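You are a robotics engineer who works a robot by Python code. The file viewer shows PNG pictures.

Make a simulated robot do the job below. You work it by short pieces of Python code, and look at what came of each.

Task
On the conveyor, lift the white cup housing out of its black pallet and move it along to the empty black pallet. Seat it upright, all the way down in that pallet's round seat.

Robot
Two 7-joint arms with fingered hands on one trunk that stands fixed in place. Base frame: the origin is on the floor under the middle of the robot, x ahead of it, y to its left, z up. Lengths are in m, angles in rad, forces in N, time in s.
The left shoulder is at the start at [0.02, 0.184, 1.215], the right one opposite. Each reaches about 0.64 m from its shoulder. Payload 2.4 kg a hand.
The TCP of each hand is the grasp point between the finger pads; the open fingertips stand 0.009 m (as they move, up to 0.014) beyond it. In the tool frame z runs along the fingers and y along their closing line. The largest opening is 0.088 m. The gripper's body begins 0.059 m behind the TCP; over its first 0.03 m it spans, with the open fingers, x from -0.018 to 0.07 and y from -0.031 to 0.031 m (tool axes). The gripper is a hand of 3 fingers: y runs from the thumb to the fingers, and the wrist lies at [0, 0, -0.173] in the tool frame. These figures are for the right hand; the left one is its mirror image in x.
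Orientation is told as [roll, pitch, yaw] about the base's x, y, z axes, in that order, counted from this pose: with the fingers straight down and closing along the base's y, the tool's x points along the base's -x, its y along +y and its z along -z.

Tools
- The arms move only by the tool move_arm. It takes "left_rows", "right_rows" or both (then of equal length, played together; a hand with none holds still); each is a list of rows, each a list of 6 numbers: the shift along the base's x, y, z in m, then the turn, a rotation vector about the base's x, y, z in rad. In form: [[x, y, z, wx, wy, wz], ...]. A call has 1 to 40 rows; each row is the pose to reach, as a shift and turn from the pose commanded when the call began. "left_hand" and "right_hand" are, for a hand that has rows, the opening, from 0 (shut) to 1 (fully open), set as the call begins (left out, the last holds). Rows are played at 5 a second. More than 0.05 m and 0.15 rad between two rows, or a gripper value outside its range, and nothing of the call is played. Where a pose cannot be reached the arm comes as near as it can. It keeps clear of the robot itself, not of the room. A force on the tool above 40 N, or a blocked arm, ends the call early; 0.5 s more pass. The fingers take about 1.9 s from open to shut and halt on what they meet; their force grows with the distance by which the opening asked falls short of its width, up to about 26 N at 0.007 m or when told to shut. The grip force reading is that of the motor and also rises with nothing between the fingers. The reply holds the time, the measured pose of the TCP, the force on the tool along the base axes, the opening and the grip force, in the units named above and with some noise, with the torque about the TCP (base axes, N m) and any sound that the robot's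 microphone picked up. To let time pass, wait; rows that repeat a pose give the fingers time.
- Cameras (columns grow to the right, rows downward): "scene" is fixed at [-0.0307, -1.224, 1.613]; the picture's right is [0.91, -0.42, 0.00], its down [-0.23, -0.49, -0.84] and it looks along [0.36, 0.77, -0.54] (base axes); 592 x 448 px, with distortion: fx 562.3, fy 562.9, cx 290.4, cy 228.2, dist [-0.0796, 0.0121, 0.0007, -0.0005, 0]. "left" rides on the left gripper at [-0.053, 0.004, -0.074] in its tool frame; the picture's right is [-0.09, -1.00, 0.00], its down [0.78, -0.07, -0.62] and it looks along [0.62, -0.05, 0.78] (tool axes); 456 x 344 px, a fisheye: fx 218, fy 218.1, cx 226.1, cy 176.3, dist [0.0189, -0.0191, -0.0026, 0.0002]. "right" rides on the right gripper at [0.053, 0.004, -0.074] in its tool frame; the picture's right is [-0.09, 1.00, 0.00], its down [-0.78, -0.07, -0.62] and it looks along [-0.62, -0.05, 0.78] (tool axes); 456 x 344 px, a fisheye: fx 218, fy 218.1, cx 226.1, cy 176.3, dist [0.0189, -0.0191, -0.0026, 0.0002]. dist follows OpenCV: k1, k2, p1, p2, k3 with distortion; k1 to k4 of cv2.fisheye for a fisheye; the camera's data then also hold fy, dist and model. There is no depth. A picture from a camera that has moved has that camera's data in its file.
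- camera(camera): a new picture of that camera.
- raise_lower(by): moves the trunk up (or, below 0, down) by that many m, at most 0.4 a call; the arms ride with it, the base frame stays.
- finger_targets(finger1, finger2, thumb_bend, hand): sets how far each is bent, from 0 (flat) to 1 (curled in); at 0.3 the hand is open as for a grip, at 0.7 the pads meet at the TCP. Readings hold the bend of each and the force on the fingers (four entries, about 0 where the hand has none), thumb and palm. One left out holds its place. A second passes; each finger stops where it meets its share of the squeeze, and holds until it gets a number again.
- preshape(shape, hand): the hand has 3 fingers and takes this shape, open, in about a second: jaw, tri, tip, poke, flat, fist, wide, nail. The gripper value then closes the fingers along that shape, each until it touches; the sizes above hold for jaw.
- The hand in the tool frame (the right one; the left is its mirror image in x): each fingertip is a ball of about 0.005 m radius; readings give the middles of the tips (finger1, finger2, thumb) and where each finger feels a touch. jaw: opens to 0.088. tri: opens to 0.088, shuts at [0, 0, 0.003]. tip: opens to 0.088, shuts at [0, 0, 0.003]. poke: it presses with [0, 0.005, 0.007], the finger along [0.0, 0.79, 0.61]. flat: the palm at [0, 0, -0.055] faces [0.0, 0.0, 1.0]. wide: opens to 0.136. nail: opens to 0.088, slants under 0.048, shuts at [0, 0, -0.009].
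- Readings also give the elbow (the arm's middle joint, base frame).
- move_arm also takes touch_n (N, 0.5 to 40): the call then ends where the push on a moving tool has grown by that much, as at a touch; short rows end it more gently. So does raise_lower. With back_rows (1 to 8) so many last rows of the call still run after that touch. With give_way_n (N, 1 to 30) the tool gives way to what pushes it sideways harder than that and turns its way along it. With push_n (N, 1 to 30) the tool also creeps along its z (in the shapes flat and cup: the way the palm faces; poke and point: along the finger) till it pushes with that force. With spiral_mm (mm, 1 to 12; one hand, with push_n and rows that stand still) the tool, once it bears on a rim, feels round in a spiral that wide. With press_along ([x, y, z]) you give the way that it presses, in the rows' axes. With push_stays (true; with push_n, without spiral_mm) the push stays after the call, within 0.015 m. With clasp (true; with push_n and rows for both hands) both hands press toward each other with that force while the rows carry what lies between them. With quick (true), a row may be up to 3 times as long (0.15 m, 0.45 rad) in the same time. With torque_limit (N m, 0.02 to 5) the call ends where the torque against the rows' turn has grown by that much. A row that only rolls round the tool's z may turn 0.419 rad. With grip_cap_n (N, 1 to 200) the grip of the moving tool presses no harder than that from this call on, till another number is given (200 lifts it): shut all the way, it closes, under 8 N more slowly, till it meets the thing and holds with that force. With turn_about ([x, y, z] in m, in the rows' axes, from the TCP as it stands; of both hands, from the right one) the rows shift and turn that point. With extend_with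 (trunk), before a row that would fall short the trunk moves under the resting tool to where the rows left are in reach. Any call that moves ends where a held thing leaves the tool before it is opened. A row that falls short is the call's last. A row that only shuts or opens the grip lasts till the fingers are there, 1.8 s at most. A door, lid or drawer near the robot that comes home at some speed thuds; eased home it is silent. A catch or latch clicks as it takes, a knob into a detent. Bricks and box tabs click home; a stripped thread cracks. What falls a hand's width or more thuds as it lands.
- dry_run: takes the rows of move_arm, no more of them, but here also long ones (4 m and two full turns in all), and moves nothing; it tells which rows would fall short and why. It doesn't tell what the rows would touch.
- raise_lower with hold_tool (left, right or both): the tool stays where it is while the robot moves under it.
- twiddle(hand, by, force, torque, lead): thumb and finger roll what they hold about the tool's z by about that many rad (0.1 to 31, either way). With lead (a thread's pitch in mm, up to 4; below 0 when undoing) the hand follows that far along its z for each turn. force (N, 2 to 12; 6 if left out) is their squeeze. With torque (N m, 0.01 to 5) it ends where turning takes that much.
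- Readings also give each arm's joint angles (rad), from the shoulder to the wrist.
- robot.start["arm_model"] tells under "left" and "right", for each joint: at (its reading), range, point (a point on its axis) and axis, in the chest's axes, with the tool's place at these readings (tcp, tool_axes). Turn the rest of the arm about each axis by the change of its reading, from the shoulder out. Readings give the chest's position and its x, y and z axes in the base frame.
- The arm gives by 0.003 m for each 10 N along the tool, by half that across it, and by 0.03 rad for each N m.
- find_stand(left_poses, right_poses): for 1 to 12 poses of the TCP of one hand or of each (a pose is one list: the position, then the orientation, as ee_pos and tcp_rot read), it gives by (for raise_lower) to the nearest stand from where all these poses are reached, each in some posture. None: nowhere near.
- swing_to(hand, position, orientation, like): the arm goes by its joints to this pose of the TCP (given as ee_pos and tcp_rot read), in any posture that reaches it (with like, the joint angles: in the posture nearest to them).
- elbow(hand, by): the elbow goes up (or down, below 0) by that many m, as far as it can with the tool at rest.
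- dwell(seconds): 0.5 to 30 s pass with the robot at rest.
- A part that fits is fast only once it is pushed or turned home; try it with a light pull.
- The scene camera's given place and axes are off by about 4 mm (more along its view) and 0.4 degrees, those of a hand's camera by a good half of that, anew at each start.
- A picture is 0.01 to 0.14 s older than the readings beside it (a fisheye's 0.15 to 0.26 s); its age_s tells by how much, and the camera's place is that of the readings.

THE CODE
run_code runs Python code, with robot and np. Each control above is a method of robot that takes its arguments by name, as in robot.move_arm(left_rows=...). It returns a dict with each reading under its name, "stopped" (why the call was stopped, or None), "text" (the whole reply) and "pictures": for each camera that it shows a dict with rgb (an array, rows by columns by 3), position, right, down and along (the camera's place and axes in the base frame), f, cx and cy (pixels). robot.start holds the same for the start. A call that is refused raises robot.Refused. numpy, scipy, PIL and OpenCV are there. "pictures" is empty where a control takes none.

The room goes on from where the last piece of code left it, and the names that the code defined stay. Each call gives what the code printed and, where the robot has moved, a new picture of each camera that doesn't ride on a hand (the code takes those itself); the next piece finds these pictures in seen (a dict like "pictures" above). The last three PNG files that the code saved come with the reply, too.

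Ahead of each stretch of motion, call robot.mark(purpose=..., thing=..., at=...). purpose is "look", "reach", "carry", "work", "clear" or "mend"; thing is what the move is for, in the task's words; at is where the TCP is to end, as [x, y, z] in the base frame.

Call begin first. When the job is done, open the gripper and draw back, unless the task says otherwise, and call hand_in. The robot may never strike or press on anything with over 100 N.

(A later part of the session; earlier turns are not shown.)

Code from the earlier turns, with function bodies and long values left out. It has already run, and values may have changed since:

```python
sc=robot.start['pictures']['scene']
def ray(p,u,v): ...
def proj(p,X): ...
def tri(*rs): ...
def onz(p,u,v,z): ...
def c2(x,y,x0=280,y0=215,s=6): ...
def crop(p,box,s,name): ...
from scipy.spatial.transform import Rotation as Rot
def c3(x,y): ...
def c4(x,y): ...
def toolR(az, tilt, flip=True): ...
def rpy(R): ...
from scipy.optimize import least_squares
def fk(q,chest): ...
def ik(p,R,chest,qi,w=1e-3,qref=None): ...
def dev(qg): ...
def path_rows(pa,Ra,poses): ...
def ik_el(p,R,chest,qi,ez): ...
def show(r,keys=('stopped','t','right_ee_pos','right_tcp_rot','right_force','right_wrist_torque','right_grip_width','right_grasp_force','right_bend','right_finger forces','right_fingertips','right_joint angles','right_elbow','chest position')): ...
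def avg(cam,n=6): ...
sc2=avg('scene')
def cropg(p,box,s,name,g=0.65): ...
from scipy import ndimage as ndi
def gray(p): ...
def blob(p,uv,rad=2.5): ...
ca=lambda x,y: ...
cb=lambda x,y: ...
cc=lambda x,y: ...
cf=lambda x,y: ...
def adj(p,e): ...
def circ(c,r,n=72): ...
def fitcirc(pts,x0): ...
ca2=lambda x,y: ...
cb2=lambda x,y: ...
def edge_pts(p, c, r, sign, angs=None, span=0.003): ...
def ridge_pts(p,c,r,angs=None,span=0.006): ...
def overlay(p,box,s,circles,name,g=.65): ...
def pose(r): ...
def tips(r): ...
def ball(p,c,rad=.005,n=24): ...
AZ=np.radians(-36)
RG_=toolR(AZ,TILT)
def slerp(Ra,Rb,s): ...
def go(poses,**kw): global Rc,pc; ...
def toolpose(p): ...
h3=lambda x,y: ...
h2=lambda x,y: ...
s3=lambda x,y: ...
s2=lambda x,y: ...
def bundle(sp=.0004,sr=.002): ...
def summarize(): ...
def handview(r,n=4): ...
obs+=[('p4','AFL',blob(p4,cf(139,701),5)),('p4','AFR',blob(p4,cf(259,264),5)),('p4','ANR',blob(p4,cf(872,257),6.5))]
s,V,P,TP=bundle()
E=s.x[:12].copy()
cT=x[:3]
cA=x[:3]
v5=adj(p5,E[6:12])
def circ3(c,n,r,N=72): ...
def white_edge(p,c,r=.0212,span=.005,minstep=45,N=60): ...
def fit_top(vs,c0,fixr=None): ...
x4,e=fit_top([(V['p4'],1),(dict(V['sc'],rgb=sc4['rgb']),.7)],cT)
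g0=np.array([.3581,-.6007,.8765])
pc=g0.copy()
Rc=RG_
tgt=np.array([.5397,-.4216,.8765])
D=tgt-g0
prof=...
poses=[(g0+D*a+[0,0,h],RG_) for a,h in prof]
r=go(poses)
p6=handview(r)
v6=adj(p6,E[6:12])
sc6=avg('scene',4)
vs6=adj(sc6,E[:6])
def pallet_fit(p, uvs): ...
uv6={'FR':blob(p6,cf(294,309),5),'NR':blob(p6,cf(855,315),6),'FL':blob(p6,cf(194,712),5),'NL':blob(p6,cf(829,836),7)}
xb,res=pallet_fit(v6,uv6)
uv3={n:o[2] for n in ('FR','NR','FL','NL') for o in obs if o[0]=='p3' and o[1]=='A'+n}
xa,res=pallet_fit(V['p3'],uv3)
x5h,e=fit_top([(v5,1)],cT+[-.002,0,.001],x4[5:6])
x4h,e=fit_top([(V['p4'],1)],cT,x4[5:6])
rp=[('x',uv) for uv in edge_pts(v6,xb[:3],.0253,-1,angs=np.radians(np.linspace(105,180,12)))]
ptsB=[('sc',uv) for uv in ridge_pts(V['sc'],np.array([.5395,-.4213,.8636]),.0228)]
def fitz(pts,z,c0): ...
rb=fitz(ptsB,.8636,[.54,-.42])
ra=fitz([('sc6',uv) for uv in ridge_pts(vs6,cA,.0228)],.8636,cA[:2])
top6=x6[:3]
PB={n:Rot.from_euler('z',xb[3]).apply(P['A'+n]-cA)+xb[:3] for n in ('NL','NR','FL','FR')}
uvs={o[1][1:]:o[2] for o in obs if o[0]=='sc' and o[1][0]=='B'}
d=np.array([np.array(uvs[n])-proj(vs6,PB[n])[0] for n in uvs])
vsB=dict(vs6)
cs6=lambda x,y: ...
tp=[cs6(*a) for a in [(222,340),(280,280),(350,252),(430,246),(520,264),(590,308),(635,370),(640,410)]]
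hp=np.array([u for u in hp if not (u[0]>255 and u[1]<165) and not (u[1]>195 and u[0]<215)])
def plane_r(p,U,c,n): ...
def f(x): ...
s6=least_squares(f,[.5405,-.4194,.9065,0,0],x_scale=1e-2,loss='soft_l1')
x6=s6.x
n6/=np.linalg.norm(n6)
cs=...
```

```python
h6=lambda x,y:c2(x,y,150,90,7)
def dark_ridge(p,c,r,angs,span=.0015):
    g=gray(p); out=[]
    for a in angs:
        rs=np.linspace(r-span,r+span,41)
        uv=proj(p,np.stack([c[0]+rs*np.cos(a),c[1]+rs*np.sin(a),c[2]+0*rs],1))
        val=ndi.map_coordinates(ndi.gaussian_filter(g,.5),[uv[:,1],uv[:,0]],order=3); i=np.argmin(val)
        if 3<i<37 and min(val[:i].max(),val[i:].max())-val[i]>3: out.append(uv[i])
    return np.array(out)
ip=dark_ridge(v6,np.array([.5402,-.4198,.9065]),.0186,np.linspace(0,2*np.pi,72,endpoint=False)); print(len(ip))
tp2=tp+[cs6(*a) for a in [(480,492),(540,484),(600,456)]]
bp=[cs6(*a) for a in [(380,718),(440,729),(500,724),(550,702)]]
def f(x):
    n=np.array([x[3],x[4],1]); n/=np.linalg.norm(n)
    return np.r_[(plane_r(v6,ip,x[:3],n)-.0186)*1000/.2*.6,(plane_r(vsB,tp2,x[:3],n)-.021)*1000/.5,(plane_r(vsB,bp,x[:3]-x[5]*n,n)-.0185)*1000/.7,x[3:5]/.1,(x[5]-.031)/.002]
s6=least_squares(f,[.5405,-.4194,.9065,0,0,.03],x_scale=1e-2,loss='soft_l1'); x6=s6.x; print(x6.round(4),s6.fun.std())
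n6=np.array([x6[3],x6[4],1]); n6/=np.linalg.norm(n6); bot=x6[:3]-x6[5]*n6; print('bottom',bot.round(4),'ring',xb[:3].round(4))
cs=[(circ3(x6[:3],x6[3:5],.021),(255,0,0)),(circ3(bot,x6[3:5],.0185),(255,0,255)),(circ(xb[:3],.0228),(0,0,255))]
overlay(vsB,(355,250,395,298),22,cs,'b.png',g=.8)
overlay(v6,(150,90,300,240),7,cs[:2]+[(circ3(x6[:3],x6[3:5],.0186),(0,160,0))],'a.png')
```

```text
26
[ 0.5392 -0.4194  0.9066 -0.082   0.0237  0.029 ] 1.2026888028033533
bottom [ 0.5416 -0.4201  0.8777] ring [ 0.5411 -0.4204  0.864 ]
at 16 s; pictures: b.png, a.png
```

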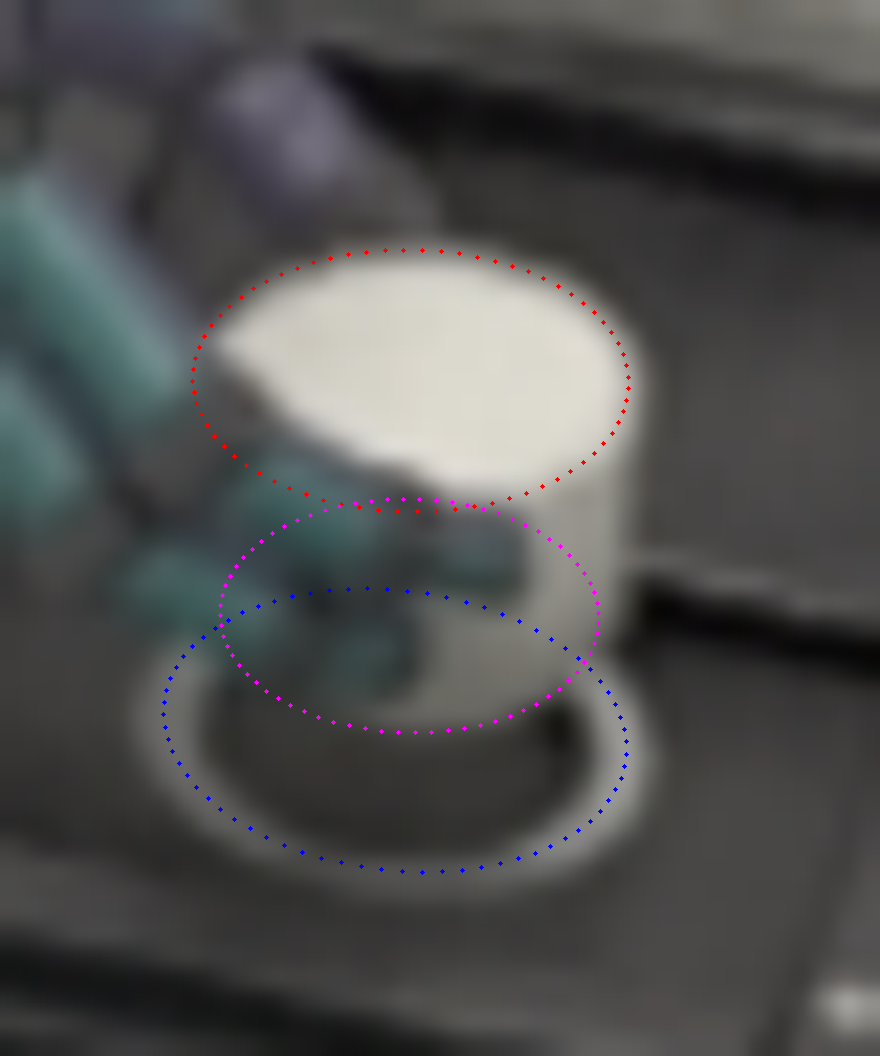

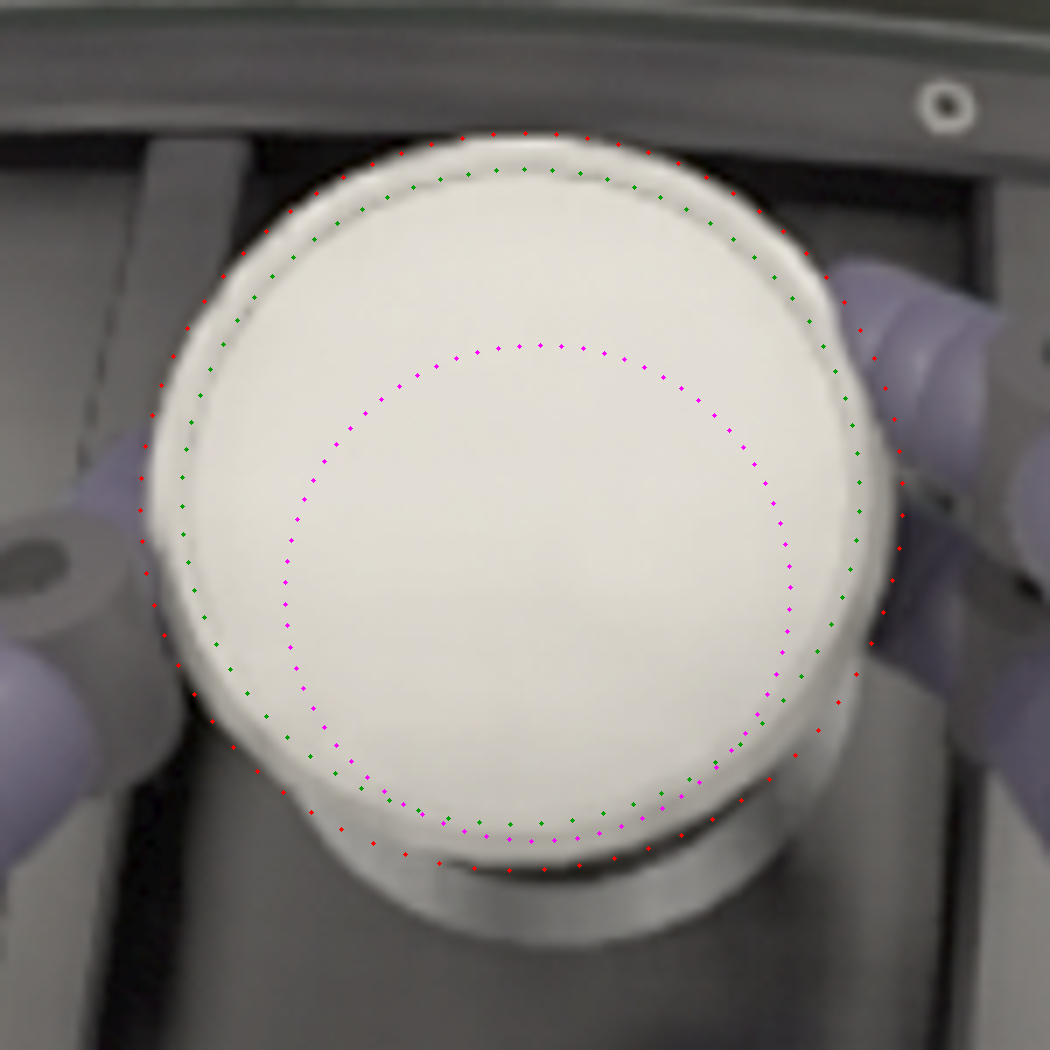

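```python
now=np.array(r['right_ee_pos']); off=pc-now   # commanded minus measured
w=np.array([.0154,.053,0]); shift=np.array([-.0009,-.0006,0])
poses=[]
for a,dz in ((.4,.003),(.8,.007),(1,.011),(1,.0145),(1,.0175),(1,.020),(1,.022),(1,.0238)):
    Q=Rot.from_rotvec(w*a).as_matrix()
    poses.append((bot+Q@(now-bot)+shift*a-[0,0,dz]+off,Q@RG_))
d=robot.dry_run(right_rows=path_rows(pc,Rc,poses))['text']; print(d)
assert d.startswith('every row')
robot.mark(purpose="carry",thing="white cup housing",at=list(poses[-1][0]-off))
r=go(poses,touch_n=3); show(r); print(r.get('right_touch')); print(tips(r).round(4))
p7=handview(r); v7=adj(p7,E[6:12]); sc7=avg('scene',4)
cropg(p7,(130,70,330,240),6,'a.png'); cropg(sc7,(355,250,395,298),22,'b.png',g=.8)
```

```text
every row is in reach
right fingertips at the last pose, as now bent (base frame): [[0.533, -0.443, 0.879], [0.525, -0.437, 0.866], [0.554, -0.404, 0.872]]
STOPPED stopped in row 8 (right hand): the force on the tool changed by as much as was asked; the commanded pose now lies on the row's line, as far along as the tool got
stopped stopped in row 8 (right hand): the force on the tool changed by as much as was asked; the commanded pose now lies on the row's line, as far along as the tool got
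t 18.1
right_ee_pos [0.5398, -0.4217, 0.8751]
right_tcp_rot [0.032, 0.891, 2.538]
right_force [0.9, 0.0, 1.7]
right_wrist_torque [0.03, 0.03, -0.01]
right_grip_width 0.0324
right_grasp_force 11.9
right_bend [0.56, 0.56, 0.55]
right_finger forces [5.4, 6.6, 0.1, 0.0, 11.1, 0.0]
right_fingertips [[0.008, 0.0211, 0.0033], [-0.008, 0.0205, 0.0028], [-0.0003, -0.0219, 0.0016]]
right_joint angles [1.785, 0.082, -0.801, 0.833, 0.935, -0.302, 1.428]
right_elbow [0.2538, -0.2221, 1.0499]
chest position [0.001, -0.0008, 1.017]
[[0.0068, 0.0188, 0.0023], [-0.0066, 0.0175, 0.0034], [-0.0002, -0.0189, 0.0018]]
[[ 0.5336 -0.4432  0.8797]
 [ 0.5254 -0.4367  0.8675]
 [ 0.5535 -0.4046  0.8734]]
at 18 s; pictures: scene, a.png, b.png
```

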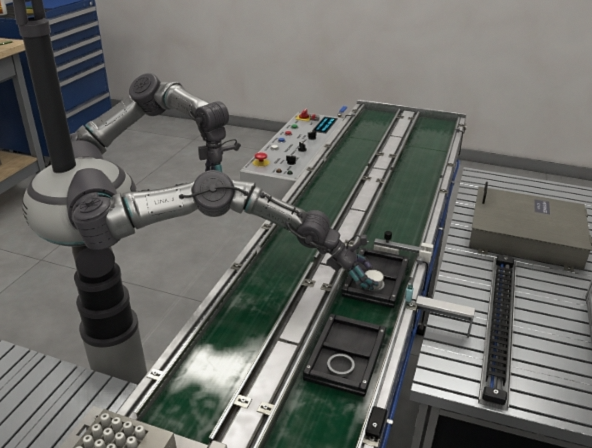

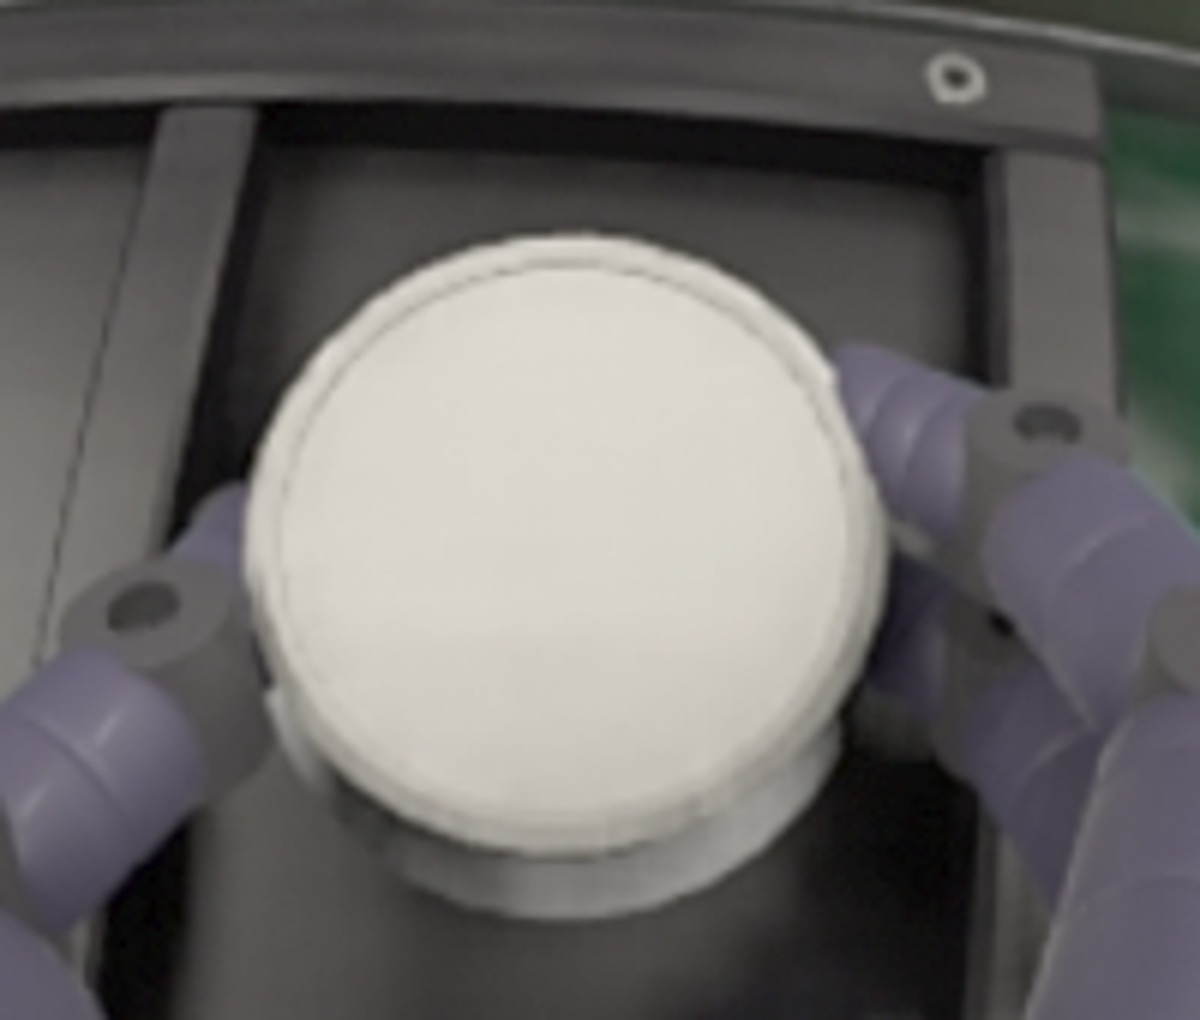

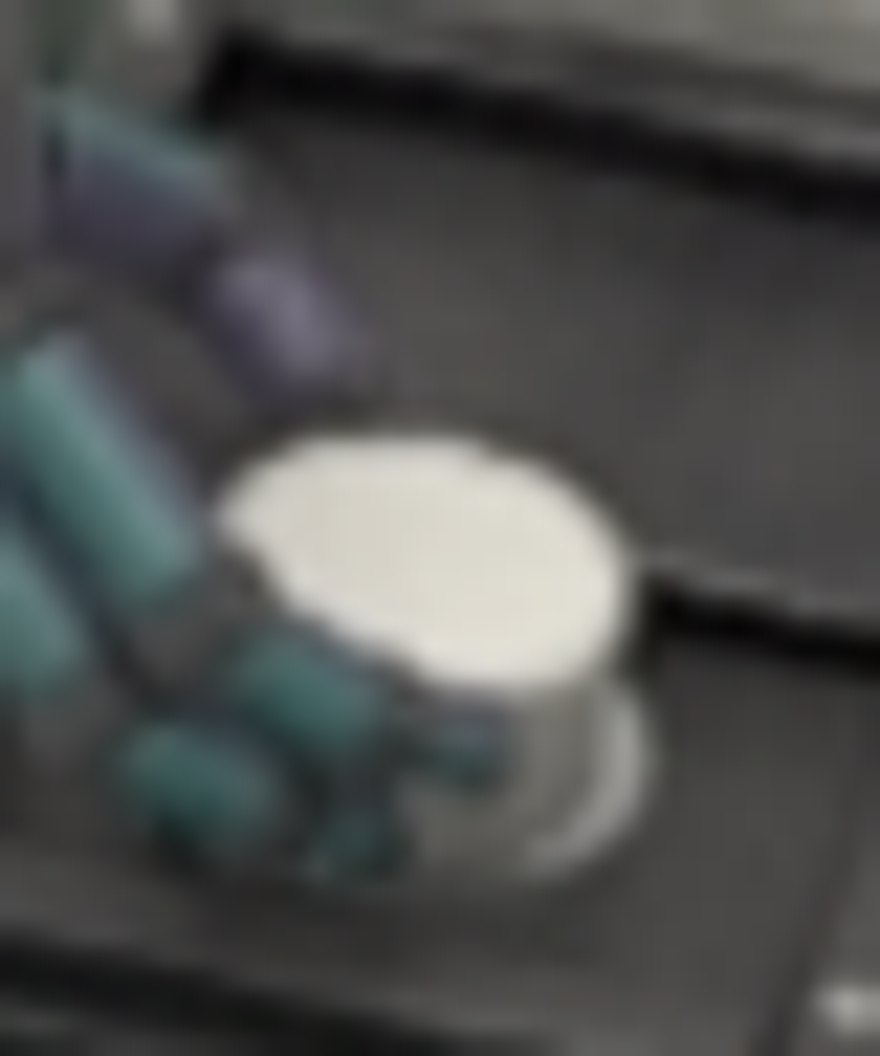

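```python
pc,Rc=pose(r); base=pc.copy(); Rp=Rc.copy()
back=-np.array([np.cos(AZ),np.sin(AZ),0])
end=base+back*.07+[0,0,.10]
robot.mark(purpose="clear",thing="white cup housing",at=list(end))
r=go([(base,Rp),(base+[0,0,.0005],Rp),(base+[0,0,.003],Rp),(base+[0,0,.0065],Rp)],right_hand=0.53); show(r); print(r.get('right_touch'))
if r['stopped'] is None and r['right_grip_width']>.044 and max(r['right_finger forces'])<1.0:
    r=go([(base+back*b+[0,0,h],Rp) for b,h in ((.001,.014),(.007,.028),(.02,.048),(.04,.07),(.06,.09),(.07,.10))],right_hand=1.0); show(r)
p8=handview(r); v8=adj(p8,E[6:12]); sc8=avg('scene',6)
cropg(p8,(0,0,456,344),3,'a.png'); cropg(sc8,(355,250,395,298),22,'b.png',g=.8)
```

```text
stopped None
t 20.3
right_ee_pos [0.5401, -0.4207, 0.8815]
right_tcp_rot [0.032, 0.891, 2.54]
right_force [-0.1, -0.2, 0.2]
right_wrist_torque [-0.01, -0.03, -0.01]
right_grip_width 0.0465
right_grasp_force 0.0
right_bend [0.49, 0.49, 0.49]
right_finger forces [0.0, 0.0, 0.0, 0.1, 0.0, 0.0]
right_fingertips [[0.0077, 0.0295, 0.0039], [-0.0081, 0.0288, 0.0037], [0.0004, -0.0291, 0.0029]]
right_joint angles [1.801, 0.077, -0.806, 0.841, 0.932, -0.312, 1.428]
right_elbow [0.2543, -0.222, 1.053]
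chest position [0.0011, -0.0009, 1.017]
None
stopped None
t 21.9
right_ee_pos [0.4829, -0.3801, 0.9753]
right_tcp_rot [0.032, 0.892, 2.539]
right_force [0.1, -0.4, 0.1]
right_wrist_torque [0.01, 0.03, 0.01]
right_grip_width 0.088
right_grasp_force 0.1
right_bend [0.3, 0.3, 0.27]
right_finger forces [0.0, 0.0, 0.1, 0.1, 0.0, 0.1]
right_fingertips [[0.007, 0.0496, 0.0038], [-0.0085, 0.0487, 0.004], [0.0002, -0.0504, 0.003]]
right_joint angles [2.316, -0.115, -0.663, 1.454, 0.913, -0.225, 1.199]
right_elbow [0.2105, -0.1743, 1.1635]
chest position [0.0011, -0.0008, 1.017]
at 22 s; pictures: scene, a.png, b.png
```

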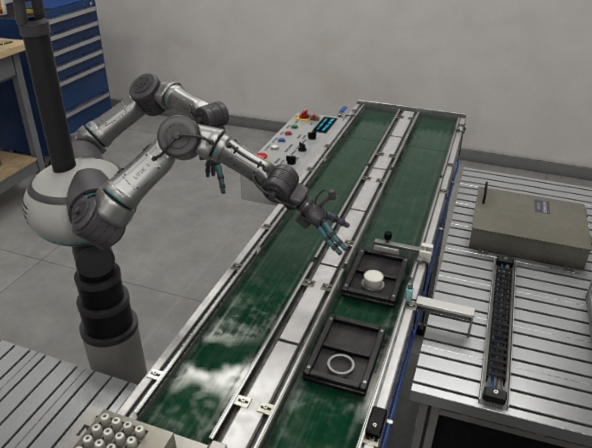

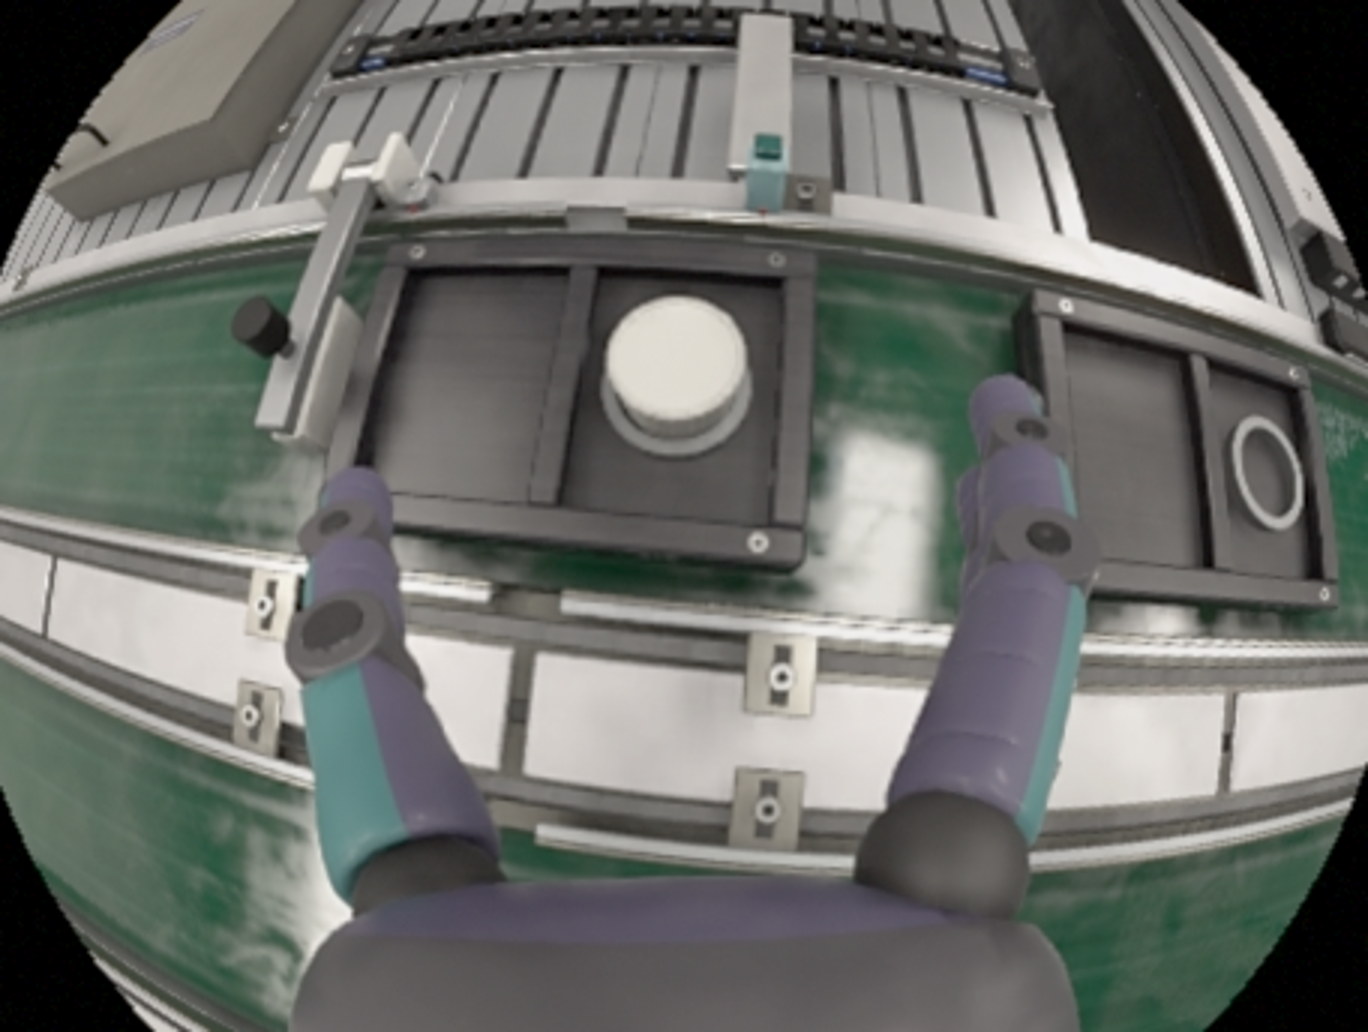

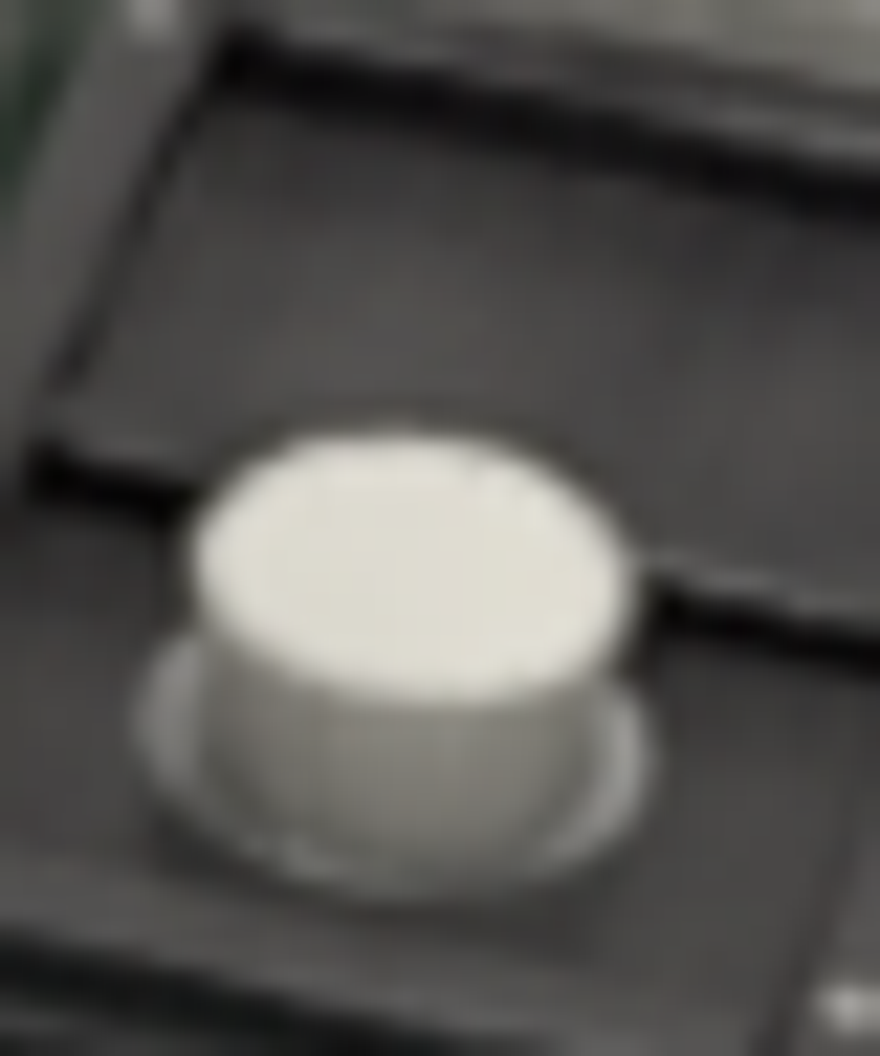

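```python
uv8={'FR':blob(p8,cf(417,252),3.5),'NR':blob(p8,cf(776,260),4),'NL':blob(p8,cf(758,542),5)}
xb8,res=pallet_fit(v8,uv8); print('ring',xb8.round(4),res.round(2))
vs8=adj(sc8,E[:6]); PB={n:Rot.from_euler('z',xb8[3]).apply(P['A'+n]-cA)+xb8[:3] for n in ('NL','NR','FL','FR')}
d=np.array([np.array(blob(sc8,uvs[n]))-proj(vs8,PB[n])[0] for n in uvs]); vs8['cx']+=d[:,0].mean(); vs8['cy']+=d[:,1].mean()
x8,e=fit_top([(v8,1),(vs8,.7)],xb8[:3]+[0,0,.02]); print('now  top-ring',(x8[:3]-xb8[:3]).round(4),'tilt',np.degrees(x8[3:5]).round(1),x8[5:].round(4))
x0,e=fit_top([(V['p2'],1),(V['sc'],.7)],cT); print('orig top-ring',(x0[:3]-cA).round(4),'tilt',np.degrees(x0[3:5]).round(1),x0[5:].round(4))
for o in obs:
    if o[0]=='sc': print(o[1],(np.array(blob(sc8,o[2]))-np.array(blob(sc,o[2]))).round(2))
cs=[(circ(xb8[:3]+(x0[:3]-cA),.0212),(255,0,0)),(circ(xb8[:3],.0253),(0,0,255))]
overlay(v8,(190,88,262,160),12,cs,'a.png'); overlay(vs8,(355,260,395,298),22,cs,'b.png',g=.8)
```

```text
ring [ 5.393e-01 -4.192e-01  8.648e-01 -2.000e-04] [-0.03 -0.08 -0.06  0.1   0.06 -0.02]
now  top-ring [-0.0007 -0.0008  0.0204] tilt [-0.4 -0.4] [0.0211 0.0212]
orig top-ring [-0.0001 -0.0001  0.0197] tilt [ 0.1 -0.4] [0.0211 0.0212]
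ANL [0.01 0.  ]
ANR [0.01 0.  ]
AFL [0.03 0.04]
AFR [0. 0.]
BNL [0.01 0.01]
BFR [-0.    0.01]
BNR [-0.01 -0.01]
BFL [-0.02  0.01]
at 22 s; pictures: a.png, b.png
```

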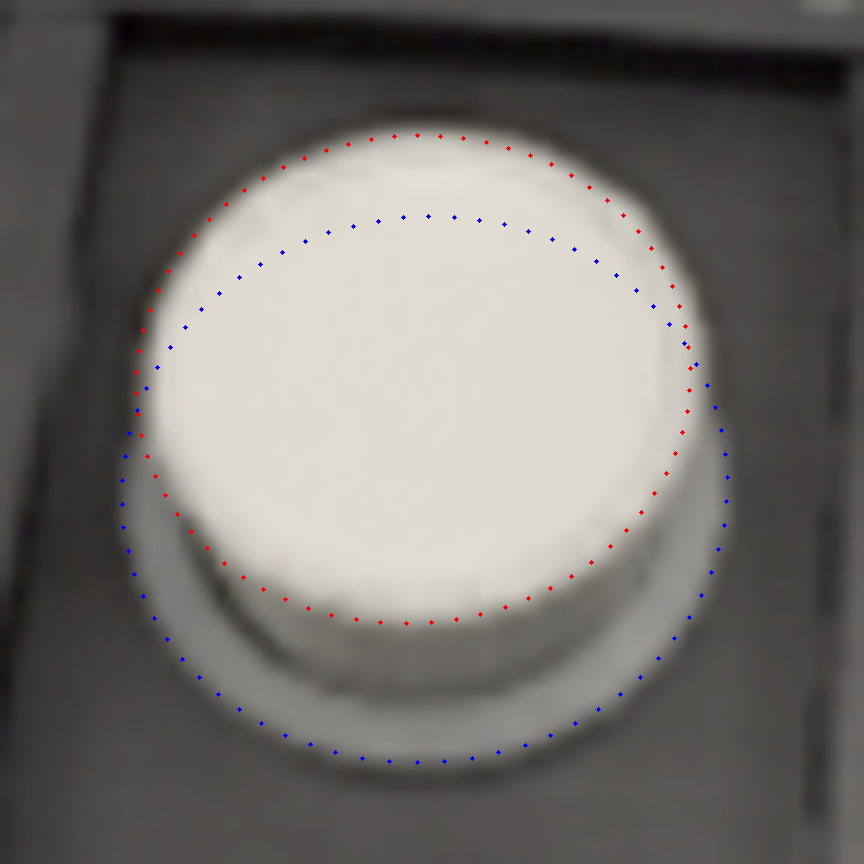

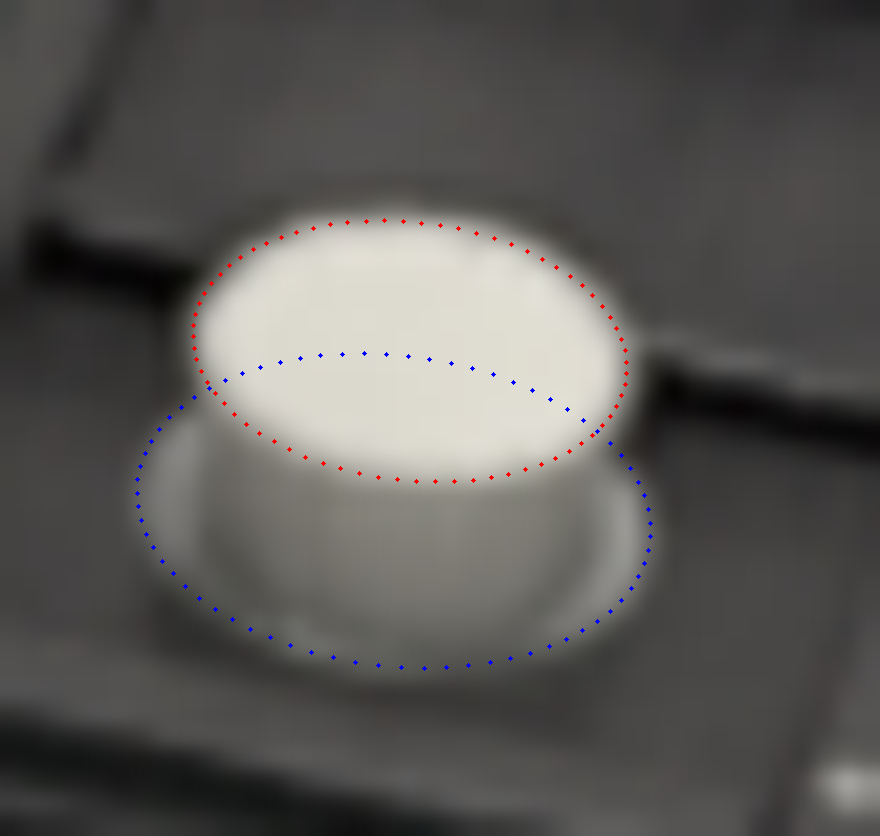

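```python
def rel(vh,vs_cup,vs_empty,c0,azr):
    global V
    V['h_']=vh; V['e_']=vs_empty
    ph=[('h_',uv) for uv in edge_pts(vh,c0,.0253,-1,angs=np.radians(np.linspace(azr-75,azr+75,30)))]
    ps=[('e_',uv) for uv in ridge_pts(vs_empty,c0,.0228)]
    def f(x):
        a=[np.linalg.norm(onz(vh,*uv,x[2])[:2]-x[:2])-.0252 for _,uv in ph]; b=[np.linalg.norm(onz(vs_empty,*uv,x[2])[:2]-x[:2])-.0225 for _,uv in ps]
        return np.r_[a,b]*1000
    c=least_squares(f,c0,x_scale=1e-3,loss='soft_l1',f_scale=.3).x
    t,_=fit_top([(vh,1),(vs_cup,.7)],c+[0,0,.02],[.0211,.0212]); return (t[:3]-c).round(4),np.degrees(t[3:5]).round(1)
print('first pallet',rel(V['p2'],V['sc'],dict(V['sc'],rgb=sc8['rgb']),cA,135))
print('second pallet',rel(v8,vs8,dict(vs8,rgb=sc2['rgb']),xb8[:3],144))
```

```text
first pallet (array([-0.0001,  0.0003,  0.0208]), array([ 0.3, -0.4]))
second pallet (array([-0.0008, -0.0006,  0.0213]), array([-0.3, -0.4]))
at 22 s; pictures: none, as the robot has not moved
```

Request:
hand_in()

```text
Handed in.
```

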